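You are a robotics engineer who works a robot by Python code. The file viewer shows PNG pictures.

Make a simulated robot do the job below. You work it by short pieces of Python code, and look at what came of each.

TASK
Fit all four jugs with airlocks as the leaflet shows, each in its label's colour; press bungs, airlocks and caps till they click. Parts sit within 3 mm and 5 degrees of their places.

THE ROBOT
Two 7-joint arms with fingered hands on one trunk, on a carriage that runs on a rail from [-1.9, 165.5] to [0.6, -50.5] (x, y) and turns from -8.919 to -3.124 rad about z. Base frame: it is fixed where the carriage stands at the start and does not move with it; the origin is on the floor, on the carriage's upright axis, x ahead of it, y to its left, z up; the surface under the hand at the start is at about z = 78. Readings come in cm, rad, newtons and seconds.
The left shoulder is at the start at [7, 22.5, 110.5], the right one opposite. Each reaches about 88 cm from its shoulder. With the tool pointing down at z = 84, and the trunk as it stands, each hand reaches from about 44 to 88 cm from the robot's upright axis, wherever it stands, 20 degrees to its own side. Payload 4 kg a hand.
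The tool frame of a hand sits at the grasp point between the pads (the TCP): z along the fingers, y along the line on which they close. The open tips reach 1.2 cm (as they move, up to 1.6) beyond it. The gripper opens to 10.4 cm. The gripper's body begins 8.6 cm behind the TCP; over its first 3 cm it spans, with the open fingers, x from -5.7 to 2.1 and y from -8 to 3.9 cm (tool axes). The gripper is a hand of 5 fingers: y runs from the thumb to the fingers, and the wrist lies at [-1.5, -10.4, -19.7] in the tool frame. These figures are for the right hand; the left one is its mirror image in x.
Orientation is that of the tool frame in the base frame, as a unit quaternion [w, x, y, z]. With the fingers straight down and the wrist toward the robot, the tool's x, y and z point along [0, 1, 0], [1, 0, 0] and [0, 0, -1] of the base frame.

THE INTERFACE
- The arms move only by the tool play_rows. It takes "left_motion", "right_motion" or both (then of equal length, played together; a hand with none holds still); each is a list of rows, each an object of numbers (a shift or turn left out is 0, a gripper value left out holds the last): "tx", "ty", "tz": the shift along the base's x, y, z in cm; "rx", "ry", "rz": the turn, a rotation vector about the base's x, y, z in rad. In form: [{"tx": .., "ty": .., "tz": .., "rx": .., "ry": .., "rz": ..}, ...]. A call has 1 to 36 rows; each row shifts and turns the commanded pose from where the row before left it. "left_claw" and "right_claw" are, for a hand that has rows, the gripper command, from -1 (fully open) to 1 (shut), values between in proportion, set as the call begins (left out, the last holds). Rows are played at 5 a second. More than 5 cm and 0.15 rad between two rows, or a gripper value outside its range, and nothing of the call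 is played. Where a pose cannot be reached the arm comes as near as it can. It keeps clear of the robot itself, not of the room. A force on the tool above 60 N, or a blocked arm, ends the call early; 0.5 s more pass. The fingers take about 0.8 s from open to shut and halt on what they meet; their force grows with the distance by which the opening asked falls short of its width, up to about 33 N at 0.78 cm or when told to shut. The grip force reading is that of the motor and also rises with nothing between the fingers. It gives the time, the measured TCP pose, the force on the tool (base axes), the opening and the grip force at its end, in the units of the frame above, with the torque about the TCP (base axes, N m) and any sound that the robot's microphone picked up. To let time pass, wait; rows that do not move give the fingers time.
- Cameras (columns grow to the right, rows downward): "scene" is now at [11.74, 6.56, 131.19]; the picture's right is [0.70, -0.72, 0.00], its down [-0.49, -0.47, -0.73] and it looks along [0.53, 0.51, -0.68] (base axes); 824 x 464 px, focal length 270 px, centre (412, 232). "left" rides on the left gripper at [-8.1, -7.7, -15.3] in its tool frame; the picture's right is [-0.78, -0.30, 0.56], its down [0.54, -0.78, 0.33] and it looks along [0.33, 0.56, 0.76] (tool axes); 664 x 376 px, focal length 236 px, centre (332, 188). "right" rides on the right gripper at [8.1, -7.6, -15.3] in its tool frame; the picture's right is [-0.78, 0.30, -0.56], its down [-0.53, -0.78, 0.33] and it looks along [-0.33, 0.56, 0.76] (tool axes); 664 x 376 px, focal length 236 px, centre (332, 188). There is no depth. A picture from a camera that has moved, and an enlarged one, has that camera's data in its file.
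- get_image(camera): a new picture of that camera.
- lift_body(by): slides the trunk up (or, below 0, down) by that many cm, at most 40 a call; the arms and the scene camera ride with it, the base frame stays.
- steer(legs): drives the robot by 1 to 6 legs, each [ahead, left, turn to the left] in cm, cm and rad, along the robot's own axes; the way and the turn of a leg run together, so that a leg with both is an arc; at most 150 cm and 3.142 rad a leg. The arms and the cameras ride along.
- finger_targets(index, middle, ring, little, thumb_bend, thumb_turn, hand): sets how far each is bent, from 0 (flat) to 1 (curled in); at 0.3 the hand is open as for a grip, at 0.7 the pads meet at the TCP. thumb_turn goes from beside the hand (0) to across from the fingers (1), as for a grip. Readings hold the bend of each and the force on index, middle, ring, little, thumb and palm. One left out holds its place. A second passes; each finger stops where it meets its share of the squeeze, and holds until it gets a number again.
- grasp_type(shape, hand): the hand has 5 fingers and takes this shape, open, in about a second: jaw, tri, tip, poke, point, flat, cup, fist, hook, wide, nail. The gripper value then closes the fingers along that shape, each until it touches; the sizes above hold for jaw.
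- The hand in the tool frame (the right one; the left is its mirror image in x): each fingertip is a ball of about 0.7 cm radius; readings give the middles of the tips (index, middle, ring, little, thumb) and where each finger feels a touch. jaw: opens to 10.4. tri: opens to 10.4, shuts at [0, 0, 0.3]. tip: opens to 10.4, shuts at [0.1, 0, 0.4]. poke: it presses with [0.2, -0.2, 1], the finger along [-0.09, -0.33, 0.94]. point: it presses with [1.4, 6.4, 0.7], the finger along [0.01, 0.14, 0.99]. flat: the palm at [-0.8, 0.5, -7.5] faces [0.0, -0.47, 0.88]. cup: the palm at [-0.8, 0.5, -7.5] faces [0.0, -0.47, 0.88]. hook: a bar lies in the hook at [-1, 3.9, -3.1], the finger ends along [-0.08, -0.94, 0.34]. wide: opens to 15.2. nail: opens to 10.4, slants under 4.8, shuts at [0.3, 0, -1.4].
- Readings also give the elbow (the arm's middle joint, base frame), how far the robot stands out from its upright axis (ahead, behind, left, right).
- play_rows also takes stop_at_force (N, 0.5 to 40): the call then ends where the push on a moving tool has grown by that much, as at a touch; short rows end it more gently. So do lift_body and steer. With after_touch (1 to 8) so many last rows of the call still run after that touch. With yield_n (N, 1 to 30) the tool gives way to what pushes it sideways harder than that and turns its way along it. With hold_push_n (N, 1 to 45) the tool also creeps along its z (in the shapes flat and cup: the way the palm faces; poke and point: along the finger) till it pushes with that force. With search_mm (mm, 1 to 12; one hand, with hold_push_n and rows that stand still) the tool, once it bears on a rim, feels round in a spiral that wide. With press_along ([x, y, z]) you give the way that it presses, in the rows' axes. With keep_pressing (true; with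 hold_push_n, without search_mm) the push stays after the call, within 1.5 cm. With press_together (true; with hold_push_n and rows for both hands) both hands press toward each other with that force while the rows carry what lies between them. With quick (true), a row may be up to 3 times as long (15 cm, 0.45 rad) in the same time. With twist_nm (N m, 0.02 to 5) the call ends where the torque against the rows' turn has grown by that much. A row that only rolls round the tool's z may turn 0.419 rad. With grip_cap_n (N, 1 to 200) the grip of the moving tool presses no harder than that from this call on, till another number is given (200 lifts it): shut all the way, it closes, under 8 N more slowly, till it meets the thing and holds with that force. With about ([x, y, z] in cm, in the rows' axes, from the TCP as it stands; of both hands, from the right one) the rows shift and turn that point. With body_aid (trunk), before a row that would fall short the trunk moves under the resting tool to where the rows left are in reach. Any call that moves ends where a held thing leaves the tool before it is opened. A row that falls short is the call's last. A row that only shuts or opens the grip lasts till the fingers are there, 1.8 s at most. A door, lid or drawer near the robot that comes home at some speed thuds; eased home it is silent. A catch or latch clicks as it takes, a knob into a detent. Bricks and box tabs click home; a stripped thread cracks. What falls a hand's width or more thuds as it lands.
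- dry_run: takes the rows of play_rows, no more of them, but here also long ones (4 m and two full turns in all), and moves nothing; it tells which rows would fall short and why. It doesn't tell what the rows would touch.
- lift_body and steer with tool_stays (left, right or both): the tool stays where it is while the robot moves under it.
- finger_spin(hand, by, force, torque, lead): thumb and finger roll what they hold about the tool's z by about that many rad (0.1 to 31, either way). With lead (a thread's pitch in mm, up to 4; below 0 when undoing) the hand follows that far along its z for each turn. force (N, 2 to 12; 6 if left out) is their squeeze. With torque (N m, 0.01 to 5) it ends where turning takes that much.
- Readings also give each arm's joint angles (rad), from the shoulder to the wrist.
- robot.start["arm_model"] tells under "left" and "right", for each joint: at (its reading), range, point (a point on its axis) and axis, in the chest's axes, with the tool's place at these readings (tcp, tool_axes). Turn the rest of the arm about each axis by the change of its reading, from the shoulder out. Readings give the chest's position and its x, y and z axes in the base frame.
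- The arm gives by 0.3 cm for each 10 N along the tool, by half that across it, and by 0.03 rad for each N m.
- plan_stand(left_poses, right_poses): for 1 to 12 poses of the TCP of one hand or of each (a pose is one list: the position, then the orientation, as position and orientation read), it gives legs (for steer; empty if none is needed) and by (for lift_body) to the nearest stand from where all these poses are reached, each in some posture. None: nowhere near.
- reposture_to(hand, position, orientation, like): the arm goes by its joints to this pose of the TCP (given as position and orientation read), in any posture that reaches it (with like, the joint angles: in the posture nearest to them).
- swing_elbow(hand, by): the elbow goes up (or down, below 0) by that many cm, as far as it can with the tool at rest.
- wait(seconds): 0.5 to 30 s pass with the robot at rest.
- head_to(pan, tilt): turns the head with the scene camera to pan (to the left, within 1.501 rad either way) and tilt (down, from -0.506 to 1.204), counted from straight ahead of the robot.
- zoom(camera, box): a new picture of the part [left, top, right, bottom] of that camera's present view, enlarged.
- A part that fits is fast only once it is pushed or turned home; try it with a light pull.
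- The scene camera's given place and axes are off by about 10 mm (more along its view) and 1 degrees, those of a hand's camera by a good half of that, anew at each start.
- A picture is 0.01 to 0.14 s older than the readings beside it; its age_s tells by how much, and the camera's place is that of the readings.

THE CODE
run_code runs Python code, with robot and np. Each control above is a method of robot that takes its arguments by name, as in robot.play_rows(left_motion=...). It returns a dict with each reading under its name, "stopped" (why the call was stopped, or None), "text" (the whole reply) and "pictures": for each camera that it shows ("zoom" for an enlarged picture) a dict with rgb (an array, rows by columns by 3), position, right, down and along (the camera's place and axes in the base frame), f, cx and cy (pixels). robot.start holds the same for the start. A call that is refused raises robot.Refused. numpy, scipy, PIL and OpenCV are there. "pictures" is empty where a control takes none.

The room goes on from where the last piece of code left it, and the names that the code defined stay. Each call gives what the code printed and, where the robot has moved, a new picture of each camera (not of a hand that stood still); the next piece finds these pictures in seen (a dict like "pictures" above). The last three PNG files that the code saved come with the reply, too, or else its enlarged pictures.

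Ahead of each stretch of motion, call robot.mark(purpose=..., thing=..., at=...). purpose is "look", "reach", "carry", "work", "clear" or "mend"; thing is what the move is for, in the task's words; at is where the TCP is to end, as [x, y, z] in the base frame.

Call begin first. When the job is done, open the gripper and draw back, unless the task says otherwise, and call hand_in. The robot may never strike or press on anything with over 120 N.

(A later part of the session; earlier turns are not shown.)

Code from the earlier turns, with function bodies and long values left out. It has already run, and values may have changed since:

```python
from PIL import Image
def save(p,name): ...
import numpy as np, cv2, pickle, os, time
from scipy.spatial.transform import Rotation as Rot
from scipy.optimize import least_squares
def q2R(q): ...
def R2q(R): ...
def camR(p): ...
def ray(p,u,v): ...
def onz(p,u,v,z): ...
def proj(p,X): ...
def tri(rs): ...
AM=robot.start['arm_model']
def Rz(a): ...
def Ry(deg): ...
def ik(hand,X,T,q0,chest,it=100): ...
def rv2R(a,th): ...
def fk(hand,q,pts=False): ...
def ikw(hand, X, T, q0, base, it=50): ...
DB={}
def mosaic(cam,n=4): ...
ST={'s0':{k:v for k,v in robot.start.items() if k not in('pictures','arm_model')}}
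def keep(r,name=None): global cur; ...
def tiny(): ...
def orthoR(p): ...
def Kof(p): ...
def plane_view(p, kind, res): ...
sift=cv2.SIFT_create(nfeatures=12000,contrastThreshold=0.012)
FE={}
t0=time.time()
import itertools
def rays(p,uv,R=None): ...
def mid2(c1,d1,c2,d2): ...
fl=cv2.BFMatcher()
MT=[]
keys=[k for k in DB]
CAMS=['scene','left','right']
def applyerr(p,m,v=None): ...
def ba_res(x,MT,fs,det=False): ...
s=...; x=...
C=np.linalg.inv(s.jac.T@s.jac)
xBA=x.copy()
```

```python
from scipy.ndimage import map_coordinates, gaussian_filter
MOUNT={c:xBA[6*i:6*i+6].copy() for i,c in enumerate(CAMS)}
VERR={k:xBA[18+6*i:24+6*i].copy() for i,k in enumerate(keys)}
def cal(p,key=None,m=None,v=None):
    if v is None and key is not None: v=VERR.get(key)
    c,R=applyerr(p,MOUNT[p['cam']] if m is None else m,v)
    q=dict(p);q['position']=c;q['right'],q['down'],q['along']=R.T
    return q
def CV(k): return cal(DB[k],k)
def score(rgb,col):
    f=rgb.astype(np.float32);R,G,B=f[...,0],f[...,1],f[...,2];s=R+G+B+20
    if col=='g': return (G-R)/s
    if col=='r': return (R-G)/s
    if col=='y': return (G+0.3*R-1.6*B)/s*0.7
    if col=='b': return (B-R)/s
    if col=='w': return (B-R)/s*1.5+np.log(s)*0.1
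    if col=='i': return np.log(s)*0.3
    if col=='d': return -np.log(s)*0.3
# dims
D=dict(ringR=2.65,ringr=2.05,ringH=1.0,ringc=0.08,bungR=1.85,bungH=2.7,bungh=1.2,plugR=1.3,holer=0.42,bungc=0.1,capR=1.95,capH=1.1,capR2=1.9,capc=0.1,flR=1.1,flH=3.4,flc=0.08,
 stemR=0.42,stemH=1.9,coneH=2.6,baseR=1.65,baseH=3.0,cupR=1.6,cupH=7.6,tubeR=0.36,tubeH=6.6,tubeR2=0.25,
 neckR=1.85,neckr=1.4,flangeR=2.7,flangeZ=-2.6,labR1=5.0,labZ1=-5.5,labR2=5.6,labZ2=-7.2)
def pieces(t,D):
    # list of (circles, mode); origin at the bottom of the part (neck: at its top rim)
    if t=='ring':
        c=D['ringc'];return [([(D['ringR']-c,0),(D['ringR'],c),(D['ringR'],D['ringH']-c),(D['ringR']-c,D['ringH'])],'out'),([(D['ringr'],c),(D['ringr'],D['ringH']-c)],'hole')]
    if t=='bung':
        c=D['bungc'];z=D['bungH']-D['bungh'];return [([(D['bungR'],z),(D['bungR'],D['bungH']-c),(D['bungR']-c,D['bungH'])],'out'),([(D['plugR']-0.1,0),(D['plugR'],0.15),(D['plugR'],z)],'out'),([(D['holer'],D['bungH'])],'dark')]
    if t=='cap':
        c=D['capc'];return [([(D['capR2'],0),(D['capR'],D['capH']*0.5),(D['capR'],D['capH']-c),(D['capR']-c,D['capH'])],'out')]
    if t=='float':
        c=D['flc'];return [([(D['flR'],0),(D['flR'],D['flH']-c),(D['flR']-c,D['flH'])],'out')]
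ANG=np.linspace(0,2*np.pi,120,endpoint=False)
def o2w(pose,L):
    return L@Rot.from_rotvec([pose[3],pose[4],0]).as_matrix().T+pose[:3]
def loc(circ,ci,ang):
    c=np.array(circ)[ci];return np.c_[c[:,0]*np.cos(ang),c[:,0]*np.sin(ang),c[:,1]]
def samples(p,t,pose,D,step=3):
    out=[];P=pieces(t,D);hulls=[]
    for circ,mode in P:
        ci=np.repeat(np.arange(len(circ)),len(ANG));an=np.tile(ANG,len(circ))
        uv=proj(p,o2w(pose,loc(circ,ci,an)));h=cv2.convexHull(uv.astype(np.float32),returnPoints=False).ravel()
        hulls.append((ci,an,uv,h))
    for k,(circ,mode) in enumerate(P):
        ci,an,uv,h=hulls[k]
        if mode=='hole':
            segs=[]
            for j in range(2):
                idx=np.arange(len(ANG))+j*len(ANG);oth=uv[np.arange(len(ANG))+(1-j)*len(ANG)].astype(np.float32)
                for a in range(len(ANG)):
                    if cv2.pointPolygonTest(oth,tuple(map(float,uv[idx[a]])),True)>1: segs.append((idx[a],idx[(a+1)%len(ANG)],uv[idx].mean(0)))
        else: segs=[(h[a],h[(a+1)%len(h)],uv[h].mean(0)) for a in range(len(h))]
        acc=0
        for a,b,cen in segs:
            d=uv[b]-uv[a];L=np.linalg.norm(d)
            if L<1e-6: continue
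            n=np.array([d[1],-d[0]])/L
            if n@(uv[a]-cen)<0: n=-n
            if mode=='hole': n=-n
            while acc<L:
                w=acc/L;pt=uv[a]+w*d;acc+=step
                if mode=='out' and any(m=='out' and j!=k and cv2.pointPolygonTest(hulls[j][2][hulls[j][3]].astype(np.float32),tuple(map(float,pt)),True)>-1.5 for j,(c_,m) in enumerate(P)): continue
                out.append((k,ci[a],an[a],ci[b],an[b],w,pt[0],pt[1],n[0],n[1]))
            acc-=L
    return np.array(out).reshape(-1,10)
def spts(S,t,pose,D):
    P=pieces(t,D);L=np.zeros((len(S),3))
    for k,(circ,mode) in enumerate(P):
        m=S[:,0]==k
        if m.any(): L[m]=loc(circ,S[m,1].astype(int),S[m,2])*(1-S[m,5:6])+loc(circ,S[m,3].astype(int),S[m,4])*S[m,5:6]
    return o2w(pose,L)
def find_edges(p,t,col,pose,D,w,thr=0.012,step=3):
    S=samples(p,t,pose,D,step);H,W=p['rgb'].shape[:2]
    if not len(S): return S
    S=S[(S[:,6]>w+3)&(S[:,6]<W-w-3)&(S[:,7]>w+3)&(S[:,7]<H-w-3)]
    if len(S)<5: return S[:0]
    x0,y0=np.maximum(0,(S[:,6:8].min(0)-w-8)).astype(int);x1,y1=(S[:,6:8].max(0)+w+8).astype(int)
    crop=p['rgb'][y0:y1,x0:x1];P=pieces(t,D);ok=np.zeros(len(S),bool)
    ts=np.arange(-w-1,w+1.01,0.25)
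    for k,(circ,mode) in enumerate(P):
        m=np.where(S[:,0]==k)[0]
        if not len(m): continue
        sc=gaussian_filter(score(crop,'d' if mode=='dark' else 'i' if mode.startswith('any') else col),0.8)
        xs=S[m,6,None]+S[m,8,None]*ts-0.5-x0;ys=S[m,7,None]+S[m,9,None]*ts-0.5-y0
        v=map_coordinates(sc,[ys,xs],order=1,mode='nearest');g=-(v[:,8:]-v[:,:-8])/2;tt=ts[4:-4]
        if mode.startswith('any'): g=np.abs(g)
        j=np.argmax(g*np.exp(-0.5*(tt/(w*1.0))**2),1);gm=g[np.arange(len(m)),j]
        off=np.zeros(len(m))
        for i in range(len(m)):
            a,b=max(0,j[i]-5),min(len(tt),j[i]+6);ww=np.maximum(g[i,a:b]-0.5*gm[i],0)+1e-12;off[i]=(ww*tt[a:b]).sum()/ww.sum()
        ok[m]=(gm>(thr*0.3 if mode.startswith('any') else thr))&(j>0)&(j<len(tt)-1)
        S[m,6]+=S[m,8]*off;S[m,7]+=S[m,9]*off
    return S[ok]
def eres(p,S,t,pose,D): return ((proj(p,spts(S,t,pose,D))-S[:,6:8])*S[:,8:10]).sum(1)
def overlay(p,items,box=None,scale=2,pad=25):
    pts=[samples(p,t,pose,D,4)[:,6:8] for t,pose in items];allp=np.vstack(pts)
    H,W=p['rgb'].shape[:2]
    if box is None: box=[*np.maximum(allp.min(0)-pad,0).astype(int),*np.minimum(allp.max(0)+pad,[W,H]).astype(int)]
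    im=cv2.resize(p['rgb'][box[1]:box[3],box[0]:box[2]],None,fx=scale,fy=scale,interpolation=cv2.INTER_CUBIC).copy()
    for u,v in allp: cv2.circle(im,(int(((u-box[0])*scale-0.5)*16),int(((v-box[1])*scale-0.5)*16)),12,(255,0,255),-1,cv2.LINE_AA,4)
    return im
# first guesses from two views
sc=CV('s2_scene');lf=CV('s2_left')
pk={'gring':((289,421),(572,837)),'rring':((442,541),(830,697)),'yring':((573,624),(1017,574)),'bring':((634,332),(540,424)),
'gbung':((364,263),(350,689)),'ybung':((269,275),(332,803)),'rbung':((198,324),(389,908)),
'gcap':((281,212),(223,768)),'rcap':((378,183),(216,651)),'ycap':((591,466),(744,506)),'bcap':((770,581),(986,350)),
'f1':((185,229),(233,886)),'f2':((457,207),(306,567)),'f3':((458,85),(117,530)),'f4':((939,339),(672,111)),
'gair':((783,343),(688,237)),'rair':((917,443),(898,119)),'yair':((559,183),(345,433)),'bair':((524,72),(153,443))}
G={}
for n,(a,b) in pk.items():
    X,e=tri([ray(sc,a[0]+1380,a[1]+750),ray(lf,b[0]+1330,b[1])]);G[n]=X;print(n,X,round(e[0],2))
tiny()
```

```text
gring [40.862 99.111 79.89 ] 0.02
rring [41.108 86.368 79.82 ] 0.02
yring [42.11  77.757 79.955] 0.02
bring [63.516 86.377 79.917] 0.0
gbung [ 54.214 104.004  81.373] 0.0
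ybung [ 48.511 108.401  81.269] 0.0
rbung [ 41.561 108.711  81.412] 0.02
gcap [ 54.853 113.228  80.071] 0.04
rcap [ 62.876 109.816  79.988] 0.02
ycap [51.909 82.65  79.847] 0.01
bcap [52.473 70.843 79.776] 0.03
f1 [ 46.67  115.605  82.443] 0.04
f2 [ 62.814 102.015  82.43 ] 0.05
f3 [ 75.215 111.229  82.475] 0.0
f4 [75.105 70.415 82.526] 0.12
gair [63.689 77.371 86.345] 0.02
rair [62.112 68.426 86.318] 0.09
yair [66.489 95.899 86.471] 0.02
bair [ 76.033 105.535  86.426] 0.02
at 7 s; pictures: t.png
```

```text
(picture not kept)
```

```python
def typ(n): return 'float' if n[0]=='f' else {'ring':'ring','bung':'bung','cap':'cap','air':'air','jug':'jug'}[n[1:]]
def colr(n): return 'w' if n[0]=='f' else n[0]
ZT=78.8
OB={n:np.r_[G[n][:2],ZT,0,0] for n in G}
def fit_all(names,views,dims,ws,freeZ=True,skip=()):
    global ZT
    CP={k:CV(k) for k in views}
    for w in ws:
        E=[]
        for n in names:
            for k in views:
                if (n,k) in skip: continue
                S=find_edges(CP[k],typ(n),colr(n),OB[n],D,w)
                if len(S)>15: E.append((n,k,S))
        def un(x):
            d=dict(D);d.update(zip(dims,x[1:1+len(dims)]));o=x[1+len(dims):].reshape(-1,2)
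            return d,{n:np.r_[o[i],x[0] if freeZ else OB[n][2],0,0] for i,n in enumerate(names)}
        def f(x,det=False):
            d,o=un(x);r=[eres(CP[k],S,typ(n),o[n],d) for n,k,S in E]
            return r if det else np.concatenate(r+[(x-x0)*0.5])
        x0=np.r_[ZT,[D[a] for a in dims],np.concatenate([OB[n][:2] for n in names])]
        s=least_squares(f,x0,loss='cauchy',f_scale=max(0.5,w/6),max_nfev=12)
        d,o=un(s.x);D.update(d);OB.update(o)
        if freeZ: ZT=s.x[0]
        print(w,round(ZT,3),{a:round(float(D[a]),3) for a in dims},np.median(np.abs(s.fun)))
    return E,f(s.x,True)
V6=['s2_scene','s2_left','s2_right','s3_scene','s3_left','s3_right','s0_scene']
t0=time.time()
names=[n for n in OB if typ(n) in('ring','bung')]
E,r=fit_all(names,V6,['ringR','ringr','ringH','bungR','bungH','bungh','plugR','holer'],(6,4,2.5),skip=[('gbung','s0_scene')])
names2=[n for n in OB if typ(n) in('cap','float')]
for n in names2: OB[n][2]=ZT
E2,r2=fit_all(names2,V6,['capR','capH','capR2','flR','flH'],(6,4,2.5),freeZ=False,skip=[('gcap','s0_scene'),('bcap','s0_scene'),('f4','s0_scene')])
print(time.time()-t0)
for n in OB: print(n,OB[n][:3])
Image.fromarray(overlay(CV('s0_scene'),[(typ(n),OB[n]) for n in names+names2 if n not in('f4','bcap')],scale=3)).save('a.png')
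Image.fromarray(overlay(CV('s3_scene'),[(typ(n),OB[n]) for n in names+names2],scale=2)).save('b.png')
```

```text
6 78.553 {'ringR': 2.862, 'ringr': 2.201, 'ringH': 1.225, 'bungR': 2.042, 'bungH': 2.661, 'bungh': 1.183, 'plugR': 1.435, 'holer': 0.541} 0.4262315597282005
4 78.477 {'ringR': 2.878, 'ringr': 2.21, 'ringH': 1.281, 'bungR': 2.032, 'bungH': 2.851, 'bungh': 1.207, 'plugR': 1.491, 'holer': 0.521} 0.27637367527973367
2.5 78.472 {'ringR': 2.879, 'ringr': 2.211, 'ringH': 1.283, 'bungR': 2.032, 'bungH': 2.861, 'bungh': 1.191, 'plugR': 1.498, 'holer': 0.521} 0.25092624050083623
6 78.472 {'capR': 2.227, 'capH': 1.336, 'capR2': 2.111, 'flR': 1.3, 'flH': 3.498} 0.509880731175807
4 78.472 {'capR': 2.286, 'capH': 1.299, 'capR2': 2.246, 'flR': 1.301, 'flH': 3.97} 0.2474342643359441
2.5 78.472 {'capR': 2.296, 'capH': 1.288, 'capR2': 2.257, 'flR': 1.302, 'flH': 4.103} 0.2197412402207704
28.658567428588867
gring [40.967 99.152 78.472]
rring [41.213 86.362 78.472]
yring [42.223 77.776 78.472]
bring [63.743 86.415 78.472]
gbung [ 54.209 104.013  78.472]
ybung [ 48.458 108.43   78.472]
rbung [ 41.562 108.753  78.472]
gcap [ 55.079 113.424  78.472]
rcap [ 63.147 110.003  78.472]
ycap [51.943 82.674 78.472]
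bcap [52.606 70.79  78.472]
f1 [ 46.781 115.714  78.472]
f2 [ 62.936 102.014  78.472]
f3 [ 75.437 111.357  78.472]
f4 [75.31  70.346 78.472]
gair [63.689 77.371 78.8  ]
rair [62.112 68.426 78.8  ]
yair [66.489 95.899 78.8  ]
bair [ 76.033 105.535  78.8  ]
at 7 s; pictures: a.png, b.png
```

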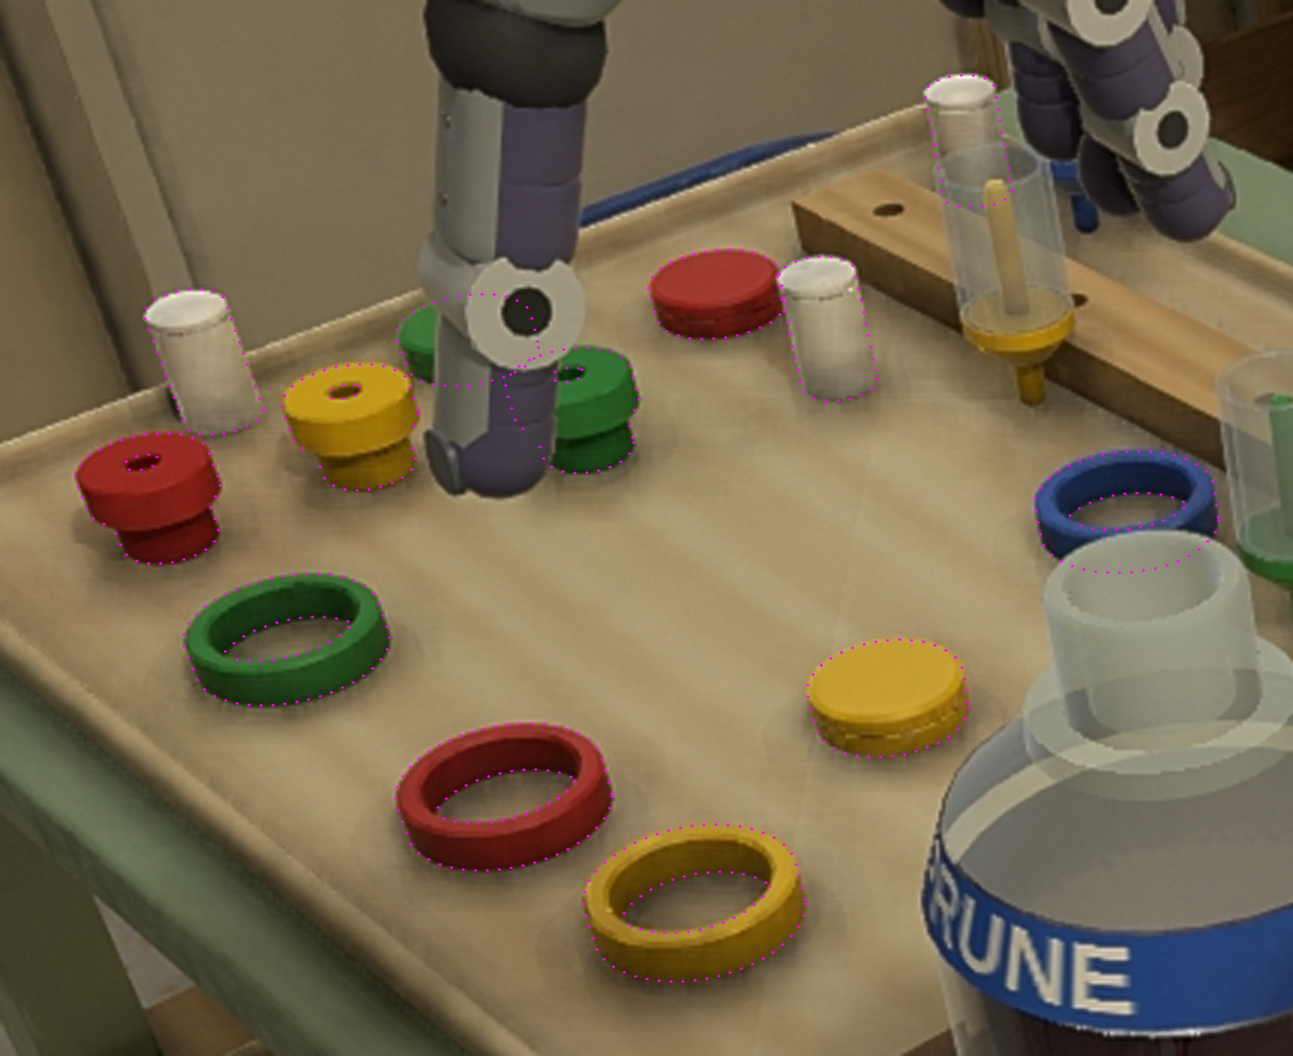

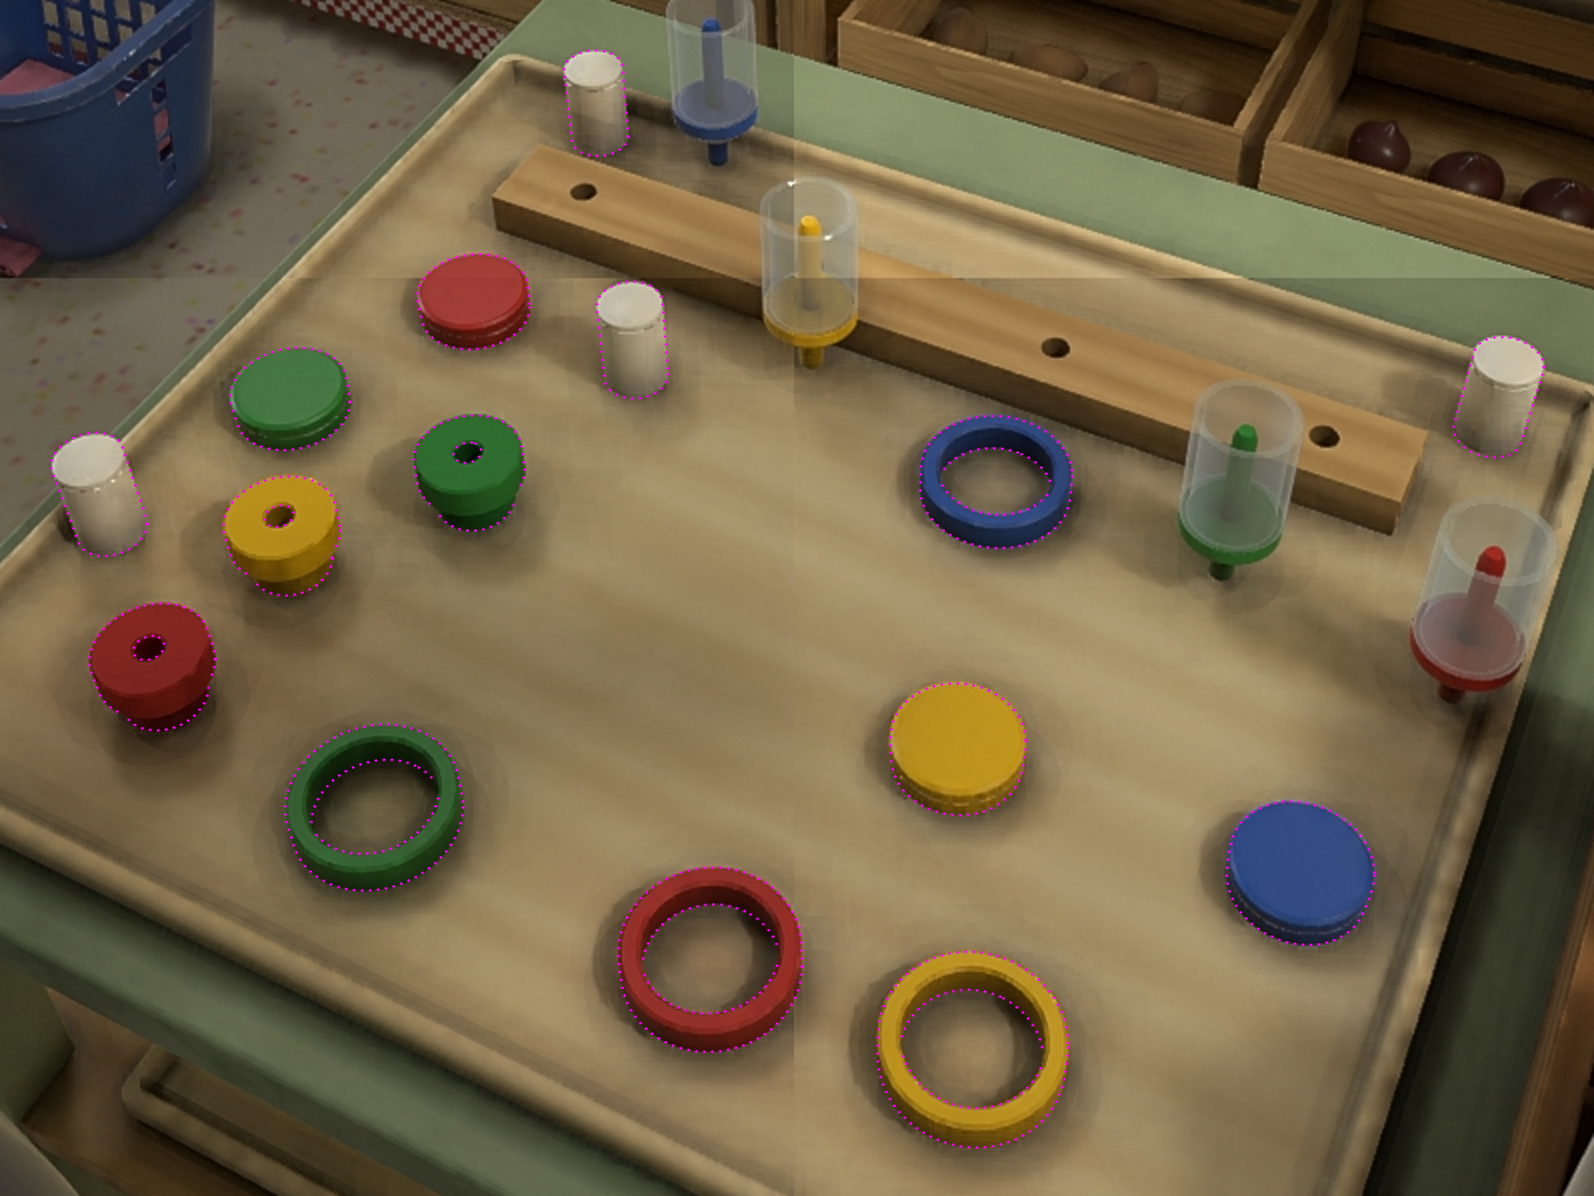

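```python
_p0=pieces
def pieces(t,D):
    if t=='air':
        return [([(D['stemR']-0.08,0),(D['stemR'],0.2),(D['stemR'],D['stemH'])],'out'),([(D['stemR']+0.1,D['stemH']),(D['baseR'],D['coneH']),(D['baseR'],D['baseH'])],'out'),
                ([(D['tubeR'],D['baseH']+0.3),(D['tubeR'],D['tubeH']-0.5),(D['tubeR2'],D['tubeH'])],'out'),([(D['cupR'],D['cupH'])],'any'),([(D['cupR'],D['baseH']+0.8),(D['cupR'],D['cupH']-0.01)],'anyside')]
    if t=='jug':
        return [([(D['neckR']-0.1,0),(D['neckR'],-0.15),(D['neckR'],D['flangeZ'])],'any'),([(D['neckr'],0)],'any'),([(D['flangeR'],D['flangeZ'])],'any'),([(D['labR1'],D['labZ1'])],'lab1'),([(D['labR2'],D['labZ2'])],'lab2')]
    return _p0(t,D)
_s0=samples
def samples(p,t,pose,D,step=3):
    S=_s0(p,t,pose,D,step)
    if t=='air':
        X=spts(S,t,pose,D);ax=o2w(pose,np.array([[0,0,1.]]))[0]-pose[:3];h=(X-pose[:3])@ax
        rad=X-pose[:3]-np.outer(h,ax);toc=np.array(p['position'])-X;toc-=np.outer(toc@ax,ax)
        fc=(rad*toc).sum(1)/np.linalg.norm(rad,axis=1)/np.linalg.norm(toc,axis=1)
        keep_=np.ones(len(S),bool)
        keep_&=~((S[:,0]==4)&(S[:,1]==S[:,3]))
        keep_&=~((S[:,0]==1)&(fc<-0.3))
        keep_&=~((S[:,0]==2)&(h<D['baseH']+1))
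        S=S[keep_]
    if t=='jug':
        X=spts(S,t,pose,D);rad=(X-pose[:3])[:,:2];toc=(np.array(p['position'])-X)[:,:2]
        fc=(rad*toc).sum(1)/np.linalg.norm(rad,axis=1)/np.linalg.norm(toc,axis=1)
        m1=S[:,0]==3;S[m1,8:10]*=-1
        S=S[~((S[:,0]>=2)&(fc<-0.1))&~((S[:,0]==0)&(S[:,1]==2)&(S[:,3]==2))]
    return S
D.update(stemR=0.45,stemH=1.9,coneH=2.9,baseR=2.05,baseH=3.4,cupR=1.98,cupH=9.0,tubeR=0.45,tubeH=7.9,tubeR2=0.28)
an=[n for n in OB if typ(n)=='air']
for n in an: OB[n][2]=ZT
E3,r3=fit_all(an,V6,['stemR','stemH','coneH','baseR','baseH','cupR','cupH','tubeR','tubeH'],(7,5,3,2.5),freeZ=False,skip=[('bair','s0_scene'),('rair','s0_scene')])
for n in an: print(n,OB[n][:3])
ims=[overlay(CV('s0_scene'),[('air',OB[n])],scale=4) for n in ('yair','gair')]+[overlay(CV('s3_scene'),[('air',OB[n])],scale=4) for n in ('gair','bair')]
def hcat(ims):
    H=max(i.shape[0] for i in ims);return np.hstack([np.pad(i,((0,H-i.shape[0]),(0,4),(0,0))) for i in ims])
Image.fromarray(hcat(ims)).save('a.png')
Image.fromarray(DB['s3_right']['rgb'][600:1260,760:1450]).save('b.png')
Image.fromarray(DB['s3_scene']['rgb'][1000:1800,1980:2750]).save('c.png')
```

```text
7 78.472 {'stemR': 0.366, 'stemH': 1.632, 'coneH': 2.894, 'baseR': 1.913, 'baseH': 3.283, 'cupR': 1.887, 'cupH': 8.477, 'tubeR': 0.423, 'tubeH': 7.758} 0.49284907155713015
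5 78.472 {'stemR': 0.384, 'stemH': 1.652, 'coneH': 2.888, 'baseR': 1.908, 'baseH': 3.299, 'cupR': 1.896, 'cupH': 8.403, 'tubeR': 0.422, 'tubeH': 7.763} 0.3468800578010046
3 78.472 {'stemR': 0.386, 'stemH': 1.646, 'coneH': 2.894, 'baseR': 1.906, 'baseH': 3.329, 'cupR': 1.9, 'cupH': 8.401, 'tubeR': 0.422, 'tubeH': 7.77} 0.2688360032369682
2.5 78.472 {'stemR': 0.386, 'stemH': 1.641, 'coneH': 2.894, 'baseR': 1.905, 'baseH': 3.32, 'cupR': 1.9, 'cupH': 8.4, 'tubeR': 0.422, 'tubeH': 7.771} 0.25740623935647816
gair [63.791 77.328 78.472]
rair [62.191 68.314 78.472]
yair [66.772 95.952 78.472]
bair [ 76.367 105.659  78.472]
at 7 s; pictures: a.png, b.png, c.png
```

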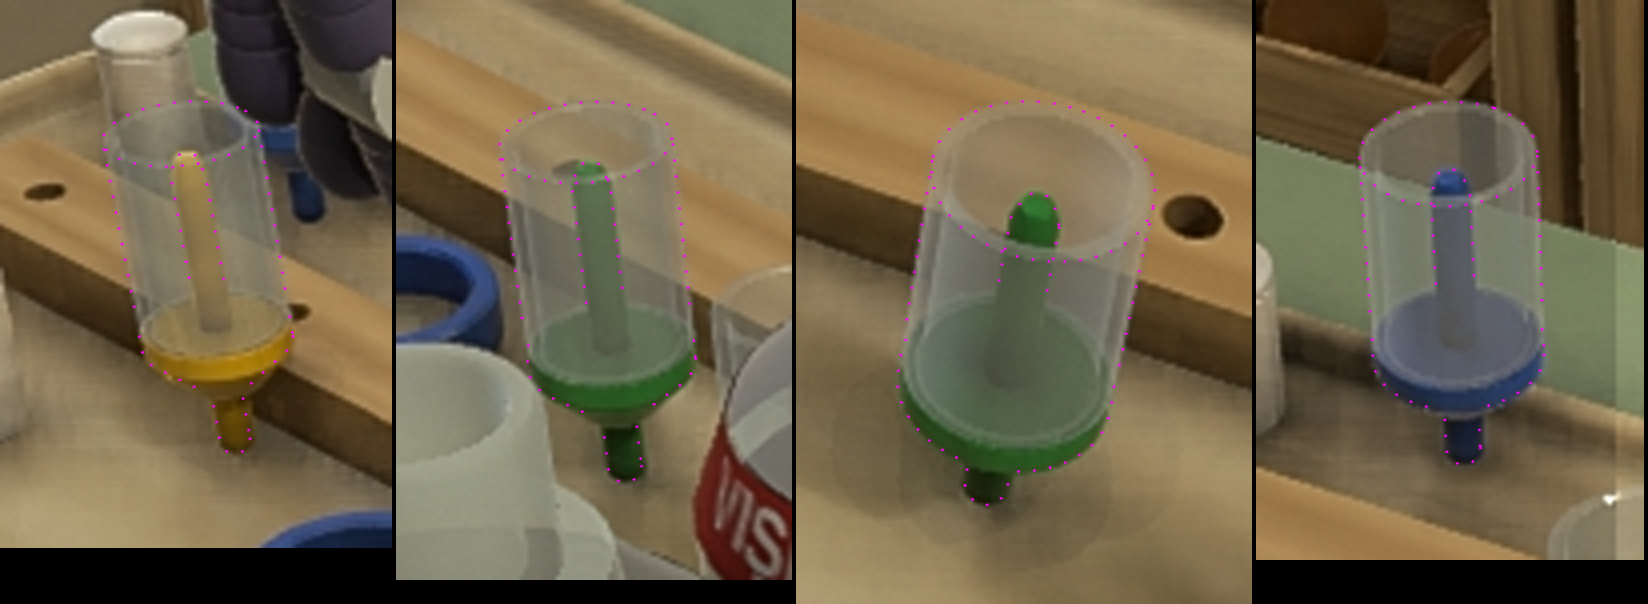

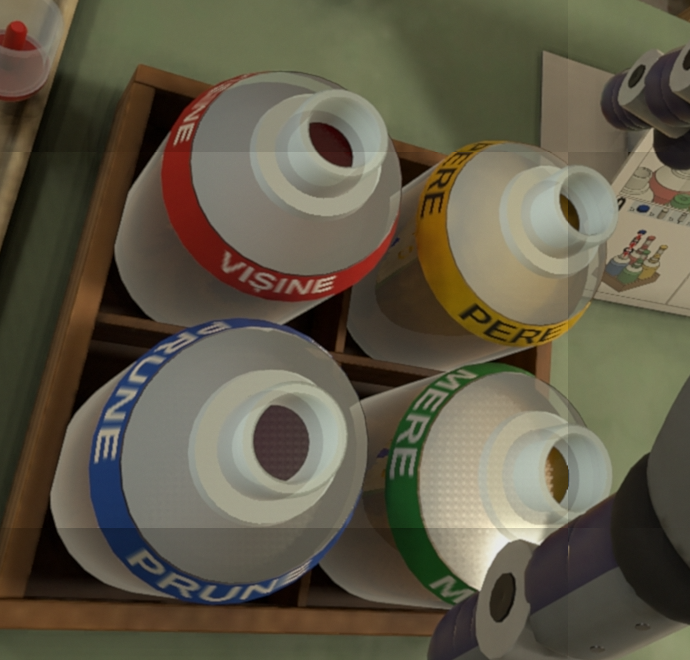

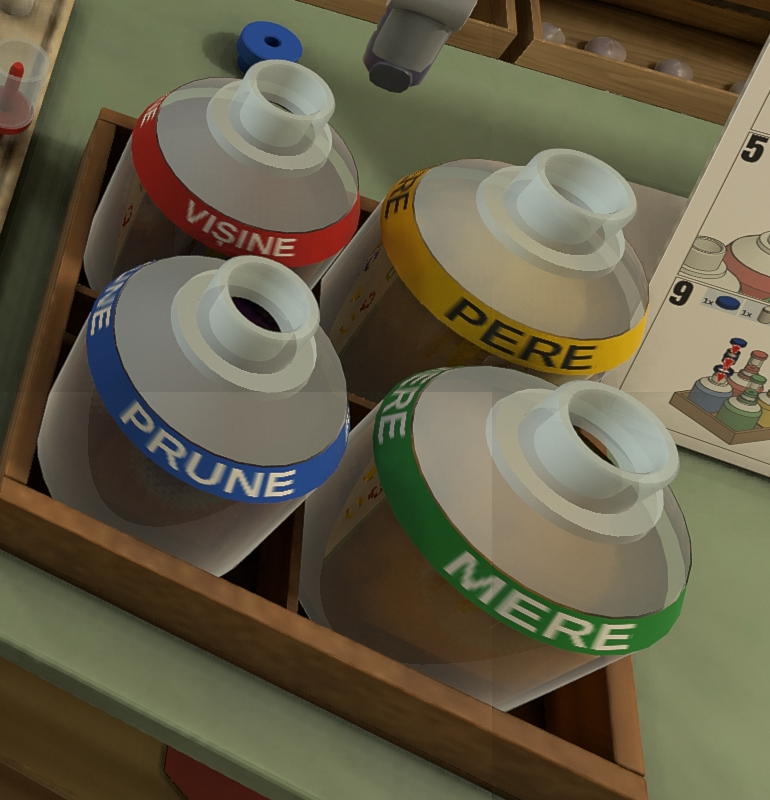

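```python
sc=CV('s3_scene');rt=CV('s3_right')
pk={'gjug':((619,430),(578,466)),'rjug':((294,91),(348,131)),'yjug':((584,184),(588,201)),'bjug':((272,294),(299,436))}
for n,(a,b) in pk.items():
    X,e=tri([ray(sc,a[0]+1980,a[1]+1000),ray(rt,b[0]+760,b[1]+600)]);G[n]=X;print(n,X,round(e[0],2))
X,e=tri([ray(sc,272+1980,41+1000),ray(CV('s2_right'),1358,732)]);print(X,e);OB['bbung']=np.r_[X[:2],X[2]-D['bungH'],0,0]
# label heights from the blue jug
def circ_from(p,uv,c):
    o,d=ray(p,*uv);t=((c[:2]-o[:2])@d[:2])/(d[:2]@d[:2]);X=o+t*d;return np.linalg.norm(X[:2]-c[:2]),X[2]-c[2]
print('label tangent pts',circ_from(sc,(86+1980,345+1000),G['bjug']),circ_from(sc,(348+1980,440+1000),G['bjug']),circ_from(sc,(172+1980,315+1000),G['bjug']))
D.update(neckR=2.0,neckr=1.55,flangeR=3.0,flangeZ=-2.6,labR1=5.7,labZ1=-6.0,labR2=5.7,labZ2=-8.0)
ZN=np.mean([G[n][2] for n in pk])
for n in pk: OB[n]=np.r_[G[n][:2],ZN,0,0]
Image.fromarray(overlay(CV('s3_scene'),[('jug',OB[n]) for n in pk],scale=2)).save('a.png')
Image.fromarray(overlay(CV('s0_scene'),[('jug',OB[n]) for n in pk],scale=2)).save('b.png')
```

```text
gjug [44.167 42.387 97.316] 0.03
rjug [56.546 55.165 97.368] 0.01
yjug [56.69  42.644 97.42 ] 0.07
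bjug [43.76  55.191 97.851] 0.01
[77.537 52.685 81.058] [0.028186067662038652, 0.028186067662076087]
label tangent pts (np.float64(5.332696431759086), np.float64(-11.37018859684828)) (np.float64(5.319987355251198), np.float64(-4.220981096841086)) (np.float64(2.726058460651687), np.float64(-5.3809756828089235))
at 7 s; pictures: a.png, b.png
```

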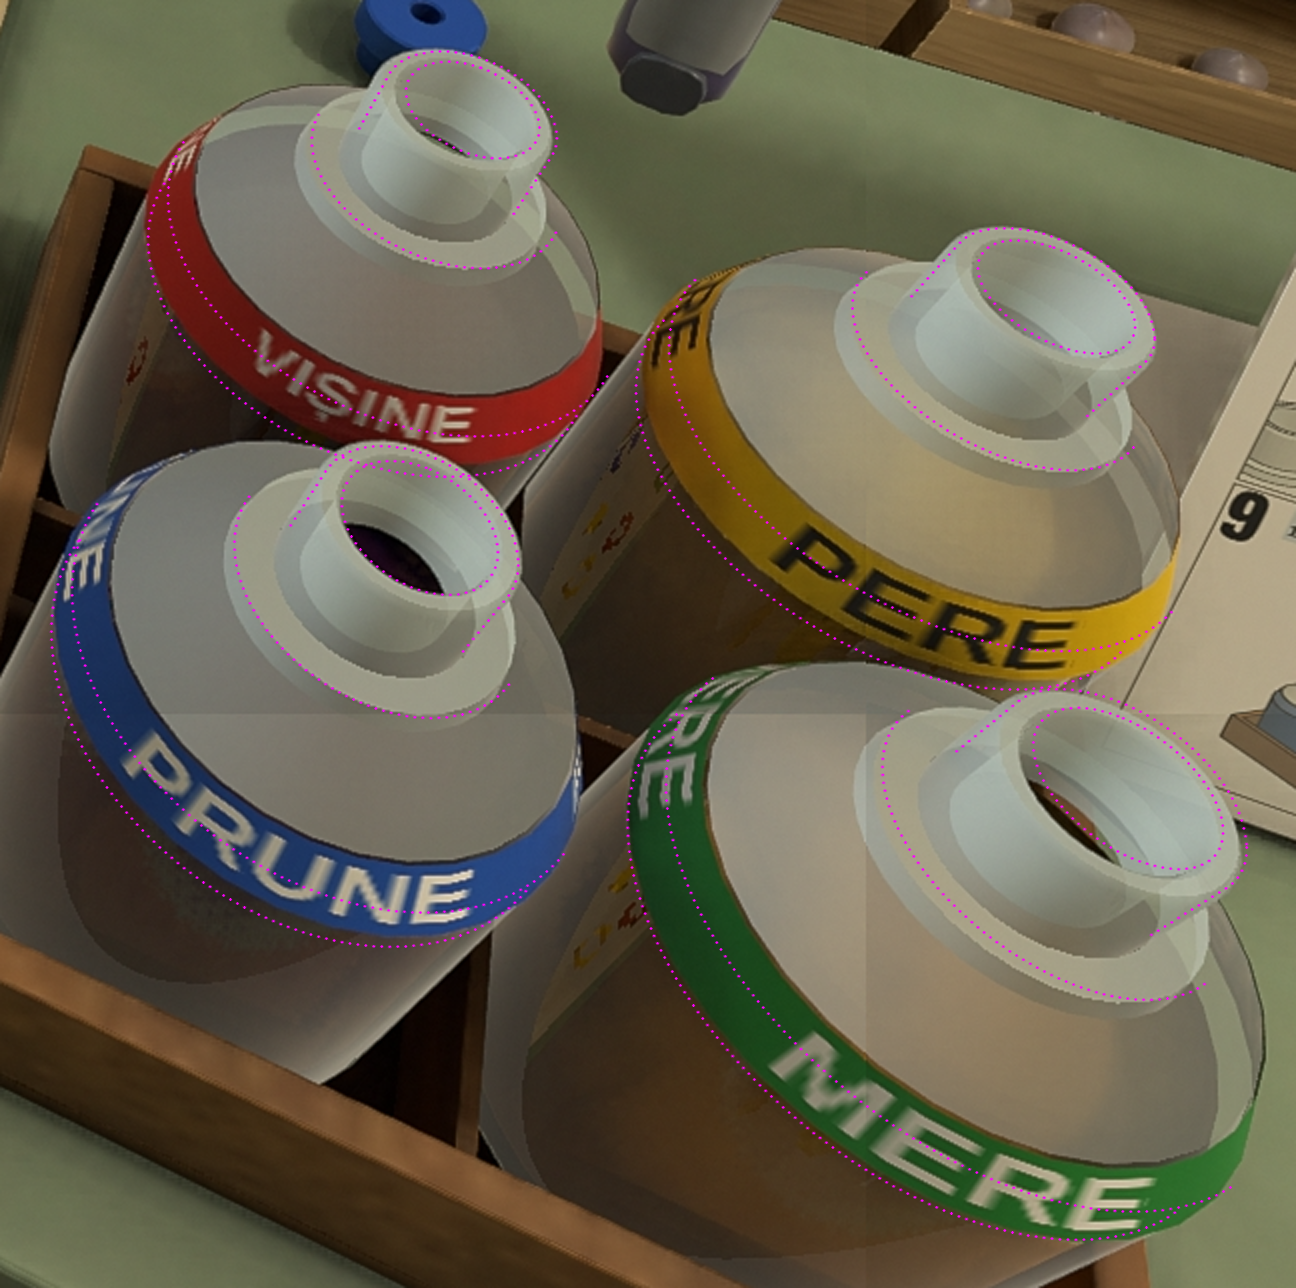

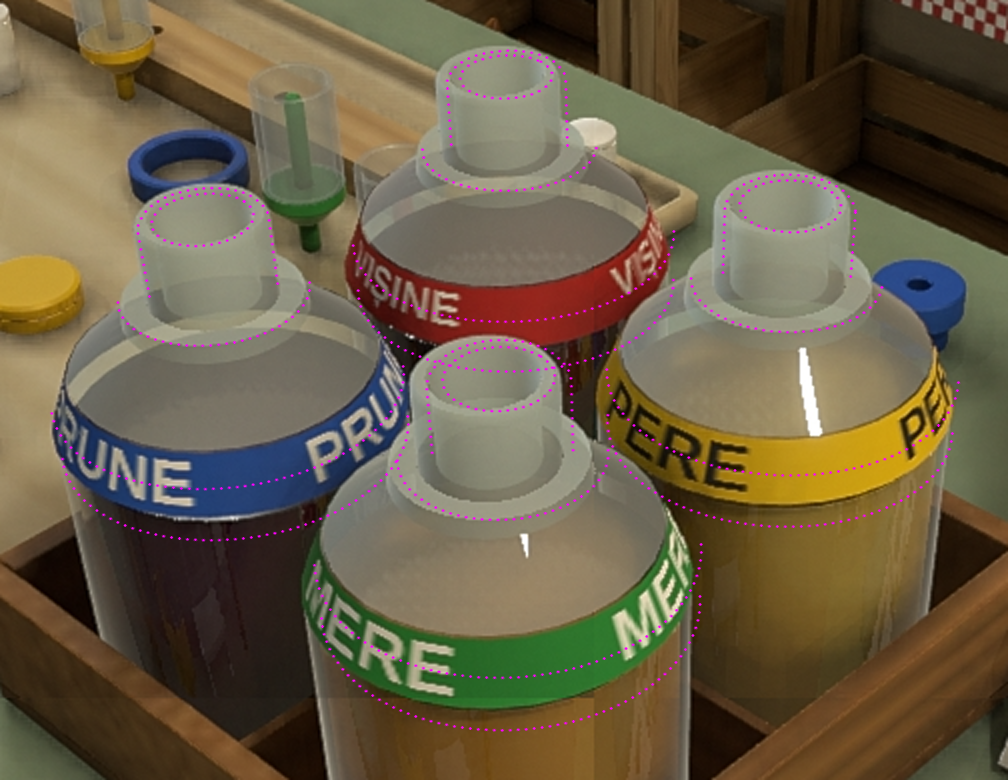

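```python
D.update(neckR=2.03,neckr=1.6,flangeR=3.1,flangeZ=-2.7,labR1=5.05,labZ1=-5.25,labR2=5.6,labZ2=-7.3)
JN=['gjug','rjug','yjug','bjug']
ZT_=ZT;ZT=ZN
VJ=['s0_scene','s0_left','s2_scene','s3_scene','s2_right','s3_right','s3_left']
sk=[('rjug','s0_left'),('yjug','s2_right'),('bjug','s2_right'),('gjug','s2_scene'),('gjug','s3_left'),('yjug','s3_left'),('bjug','s3_left')]
E4,r4=fit_all(JN,VJ,['neckR','neckr','flangeR','flangeZ','labR1','labZ1','labR2','labZ2'],(10,7,5,3,2.5),skip=sk)
ZN=ZT;ZT=ZT_
for n in JN: print(n,OB[n][:3])
print([(n,k,len(S),round(float(np.median(np.abs(r))),2)) for (n,k,S),r in zip(E4,r4)])
def fit1(n,pics,pose=None,free=(0,1,2),ws=(6,4,2.5),t=None,col=None,prior=None,verbose=True,thr=0.012):
    t=t or typ(n);col=col or colr(n);pose=np.array(OB[n] if pose is None else pose,float);free=list(free);p0=pose.copy()
    pw=np.array([.5,.5,.5,5,5]) if prior is None else np.array(prior)
    for w in ws:
        E=[(p,find_edges(p,t,col,pose,D,w,thr)) for p in pics];E=[(p,S) for p,S in E if len(S)>10]
        def f(x):
            q=pose.copy();q[free]=x
            return np.concatenate([eres(p,S,t,q,D) for p,S in E]+[((q-p0)*pw)[free]])
        s=least_squares(f,pose[free],loss='cauchy',f_scale=max(0.5,w/6),max_nfev=20,x_scale=np.array([1,1,1,.2,.2])[free]);pose[free]=s.x
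    if verbose: print(n,pose[:3],'tilt',np.degrees(pose[3:]),'n',[len(S) for p,S in E],'med',round(float(np.median(np.abs(s.fun))),2))
    return pose
OB['bbung']=fit1('bbung',[CV(k) for k in ('s0_left','s2_right','s3_right','s3_left','s3_scene')])
Image.fromarray(overlay(CV('s3_scene'),[('jug',OB[n]) for n in JN],scale=1.5)).save('a.png')
Image.fromarray(overlay(CV('s0_scene'),[('jug',OB[n]) for n in JN],scale=2)).save('b.png')
```

```text
10 97.784 {'neckR': 1.989, 'neckr': 1.765, 'flangeR': 2.938, 'flangeZ': -2.902, 'labR1': 5.06, 'labZ1': -5.362, 'labR2': 5.789, 'labZ2': -7.353} 0.700384896180029
7 97.799 {'neckR': 1.979, 'neckr': 1.797, 'flangeR': 2.924, 'flangeZ': -2.922, 'labR1': 5.062, 'labZ1': -5.367, 'labR2': 5.793, 'labZ2': -7.362} 0.5857219914735701
5 97.799 {'neckR': 1.97, 'neckr': 1.8, 'flangeR': 2.913, 'flangeZ': -2.935, 'labR1': 5.061, 'labZ1': -5.365, 'labR2': 5.79, 'labZ2': -7.365} 0.5257003244122695
3 97.8 {'neckR': 1.958, 'neckr': 1.801, 'flangeR': 2.905, 'flangeZ': -2.944, 'labR1': 5.06, 'labZ1': -5.363, 'labR2': 5.787, 'labZ2': -7.368} 0.4512279558995972
2.5 97.803 {'neckR': 1.951, 'neckr': 1.8, 'flangeR': 2.904, 'flangeZ': -2.948, 'labR1': 5.059, 'labZ1': -5.365, 'labR2': 5.787, 'labZ2': -7.371} 0.41754341480030305
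gjug [43.867 42.642 97.803]
rjug [56.326 55.364 97.803]
yjug [56.488 42.776 97.803]
bjug [43.715 55.239 97.803]
[('gjug', 's0_scene', 309, 0.49), ('gjug', 's0_left', 478, 0.46), ('gjug', 's3_scene', 504, 0.47), ('gjug', 's2_right', 286, 0.63), ('gjug', 's3_right', 353, 0.61), ('rjug', 's0_scene', 236, 0.43), ('rjug', 's2_scene', 436, 0.33), ('rjug', 's3_scene', 343, 0.29), ('rjug', 's2_right', 352, 0.35), ('rjug', 's3_right', 368, 0.29), ('rjug', 's3_left', 429, 0.32), ('yjug', 's0_scene', 273, 0.62), ('yjug', 's0_left', 393, 0.51), ('yjug', 's2_scene', 612, 0.51), ('yjug', 's3_scene', 411, 0.42), ('yjug', 's3_right', 340, 0.39), ('bjug', 's0_scene', 275, 0.65), ('bjug', 's0_left', 430, 0.35), ('bjug', 's2_scene', 554, 0.4), ('bjug', 's3_scene', 433, 0.31), ('bjug', 's3_right', 385, 0.47)]
bbung [77.695 52.599 78.064] tilt [0. 0.] n [75, 64, 80, 96, 60] med 0.21
at 7 s; pictures: a.png, b.png
```

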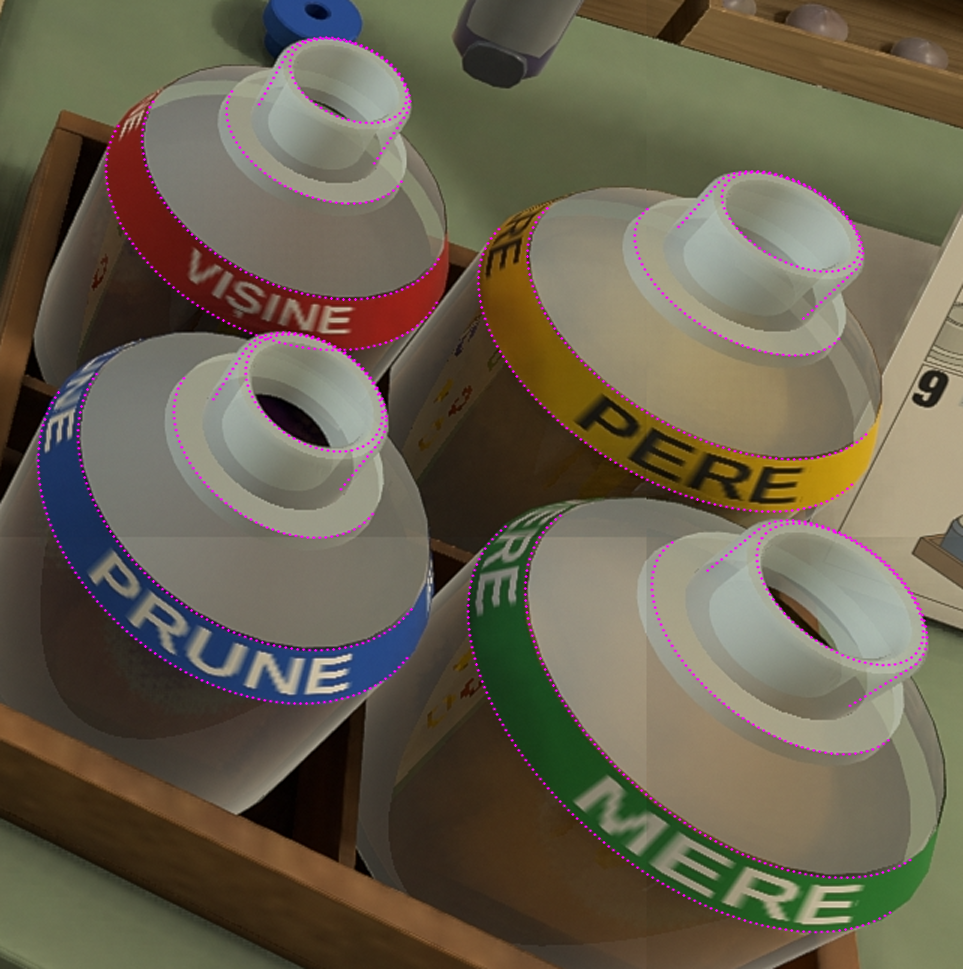

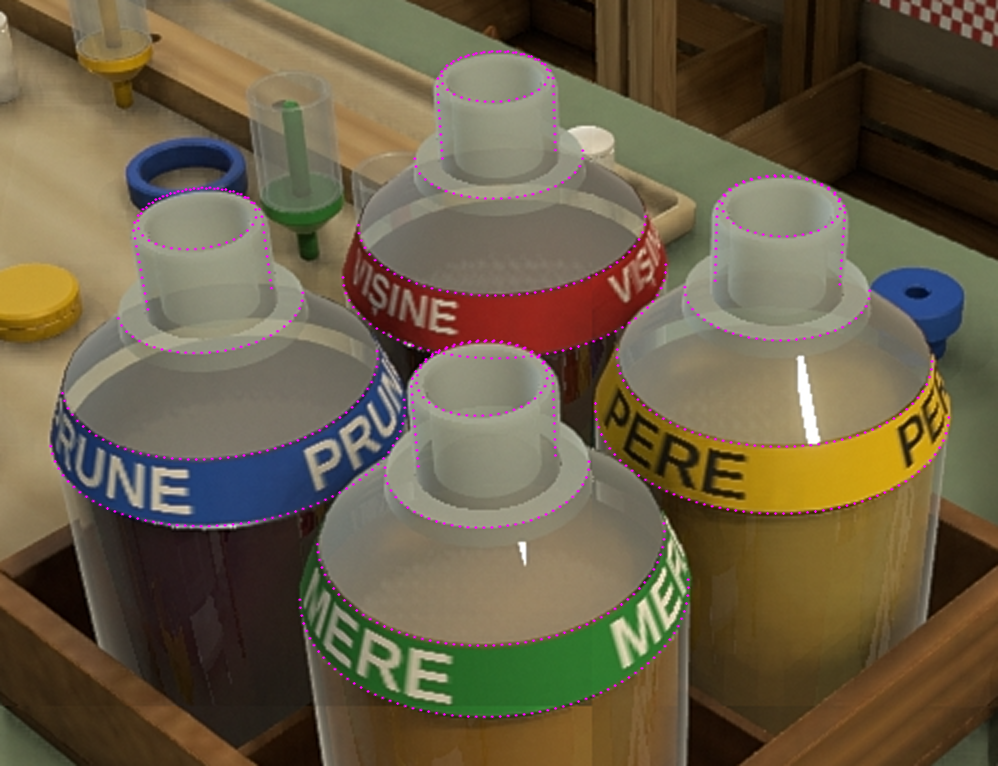

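```python
def base_of(s=None):
    s=s or cur;A=np.array(s['chest axes']);A=A if A[0,1]<0 and s['robot x, y, heading'][2]<0 else A
    return (*s['chest position'],float(np.arctan2(A[0,1],A[0,0])))
print(base_of())
def camtool(hand,key):
    s=ST[key];p=CV(key+'_'+hand);T=q2R(s[hand+'_orientation']);X=np.array(s[hand+'_position'])
    return T.T@(np.array(p['position'])-X),T.T@camR(p)
for h in('left','right'):
    for k in('s0','s2','s3'): print(h,k,camtool(h,k)[0],camtool(h,k)[1][:,2])
cR,RR=camtool('right','s3')
mask=np.ones((376,664),np.uint8)
cv2.fillPoly(mask,[np.array([(325,165),(400,130),(450,135),(590,235),(664,245),(664,376),(440,376),(415,300),(290,345),(280,300),(335,250),(345,200)])],0)
def handpts(hand):
    P=np.array([(0.6,5.9,0.3,1),(-2.8,6,0,1),(-4.3,5.7,-1.9,1),(0,-6,0.2,1),(-1.5,3,-6,4),(-1.5,-2,-10,4.5),(0,-5,-5,2),(-1.5,-7,-15,4.5),(-1.5,-10.4,-19.7,5),(8.1,-7.6,-15.3,3)],float)
    if hand=='left':P[:,0]*=-1
    return P
B=base_of();Rb=Rz(B[3]);cb=np.array(B[:3]);qR=np.array(cur['right_joint angles']);rgR=np.array(AM['right']['range'])
tgt=np.array([[*OB[n][:2],z] for n in JN for z in (95,110)])
rng=np.random.default_rng(1);res=[]
HP=handpts('right')
def evalq(q):
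    x,T,P,A=fk('right',q,True);x=Rb@x+cb;T=Rb@T;P=P@Rb.T+cb
    c=x+T@cR;R=T@RR;Y=(tgt-c)@R
    if (Y[:,2]<5).any(): return None
    u=332+236*Y[:,0]/Y[:,2];v=188+236*Y[:,1]/Y[:,2]
    if (u<50).any() or (u>614).any() or (v<25).any() or (v>351).any(): return None
    if not mask[v.astype(int),u.astype(int)].all(): return None
    W=HP[:,:3]@T.T+x;r=HP[:,3]
    if (W[:,2]-r<86).any() or (W[:,1]+r>28).any() or ((W[:,0]+r>56)&(W[:,2]-r<113)).any() or P[3,1]>30 or P[3,2]<95: return None
    d=c-np.array([50,49,100]);az=np.degrees(np.arctan2(d[1],d[0]))%360;el=np.degrees(np.arcsin(d[2]/np.linalg.norm(d)))
    cost=((az-255)/15)**2+((el-14)/8)**2+((np.linalg.norm(d)-34)/8)**2+((q-qR)**2).sum()*0.5
    return cost,q,x,T,c,az,el,np.linalg.norm(d),P[3],u,v
t0=time.time()
while time.time()-t0<40:
    if len(res)>5 and rng.random()<0.5:
        res.sort(key=lambda a:a[0]);res=res[:200];q=res[rng.integers(min(30,len(res)))][1]+rng.normal(size=7)*0.08
    else: q=qR+rng.normal(size=7)*0.8
    q=np.clip(q,rgR[:,0]+0.25,rgR[:,1]-0.25)
    e=evalq(q)
    if e: res.append(e)
res.sort(key=lambda a:a[0])
for e in res[:3]: print(round(e[0],2),'q',e[1],'tcp',e[2],'\n',e[3].T,'cam',e[4],e[5:8],'elbow',e[8],'\n',e[9].round(),e[10].round())
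tiny()
```

```text
(-0.81, 65.28, 120.22, -0.30195429204401164)
left s0 [ -8.262  -7.989 -15.227] [0.337 0.558 0.758]
left s2 [ -8.438  -8.015 -15.239] [0.337 0.557 0.759]
left s3 [ -8.411  -8.094 -15.191] [0.338 0.558 0.758]
right s0 [  8.537  -7.618 -15.116] [-0.34   0.553  0.761]
right s2 [  8.524  -7.699 -15.21 ] [-0.34   0.554  0.76 ]
right s3 [  8.556  -7.571 -15.201] [-0.337  0.552  0.763]
2.16 q [ 1.389  1.184 -1.505  1.521 -0.724  1.506 -1.422] tcp [ 37.245  26.577 103.063] 
 [[ 0.978 -0.106 -0.182]
 [-0.184 -0.01  -0.983]
 [ 0.102  0.994 -0.03 ]] cam [ 45.456  10.638 109.398] (np.float64(263.2448932657961), np.float64(13.673915852163633), np.float64(39.75685389665694)) elbow [  3.83    8.073 117.691] 
 [247. 203. 156.  99. 143.  54. 235. 201.] [194. 314. 197. 296. 159. 292. 220. 312.]
2.19 q [ 1.438  1.208 -1.568  1.564 -0.781  1.451 -1.324] tcp [ 37.329  25.99  101.654] 
 [[ 0.956 -0.196 -0.22 ]
 [-0.238 -0.072 -0.969]
 [ 0.174  0.978 -0.115]] cam [ 44.665   9.993 108.859] (np.float64(262.2119190646221), np.float64(12.681370821837648), np.float64(40.35408461942715)) elbow [  3.137   7.94  118.372] 
 [246. 210. 158. 105. 141.  57. 238. 210.] [219. 349. 232. 340. 197. 342. 246. 345.]
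2.21 q [ 1.371  1.177 -1.522  1.521 -0.761  1.378 -1.564] tcp [ 39.072  26.413 101.243] 
 [[ 0.994 -0.107 -0.02 ]
 [-0.026 -0.054 -0.998]
 [ 0.106  0.993 -0.056]] cam [ 46.167  10.814 109.487] (np.float64(264.2675611085755), np.float64(13.884588219209974), np.float64(39.532559794613604)) elbow [  4.03    8.127 117.365] 
 [262. 201. 175. 101. 171.  63. 245. 197.] [213. 332. 206. 299. 169. 289. 237. 329.]
at 7 s; pictures: t.png
```

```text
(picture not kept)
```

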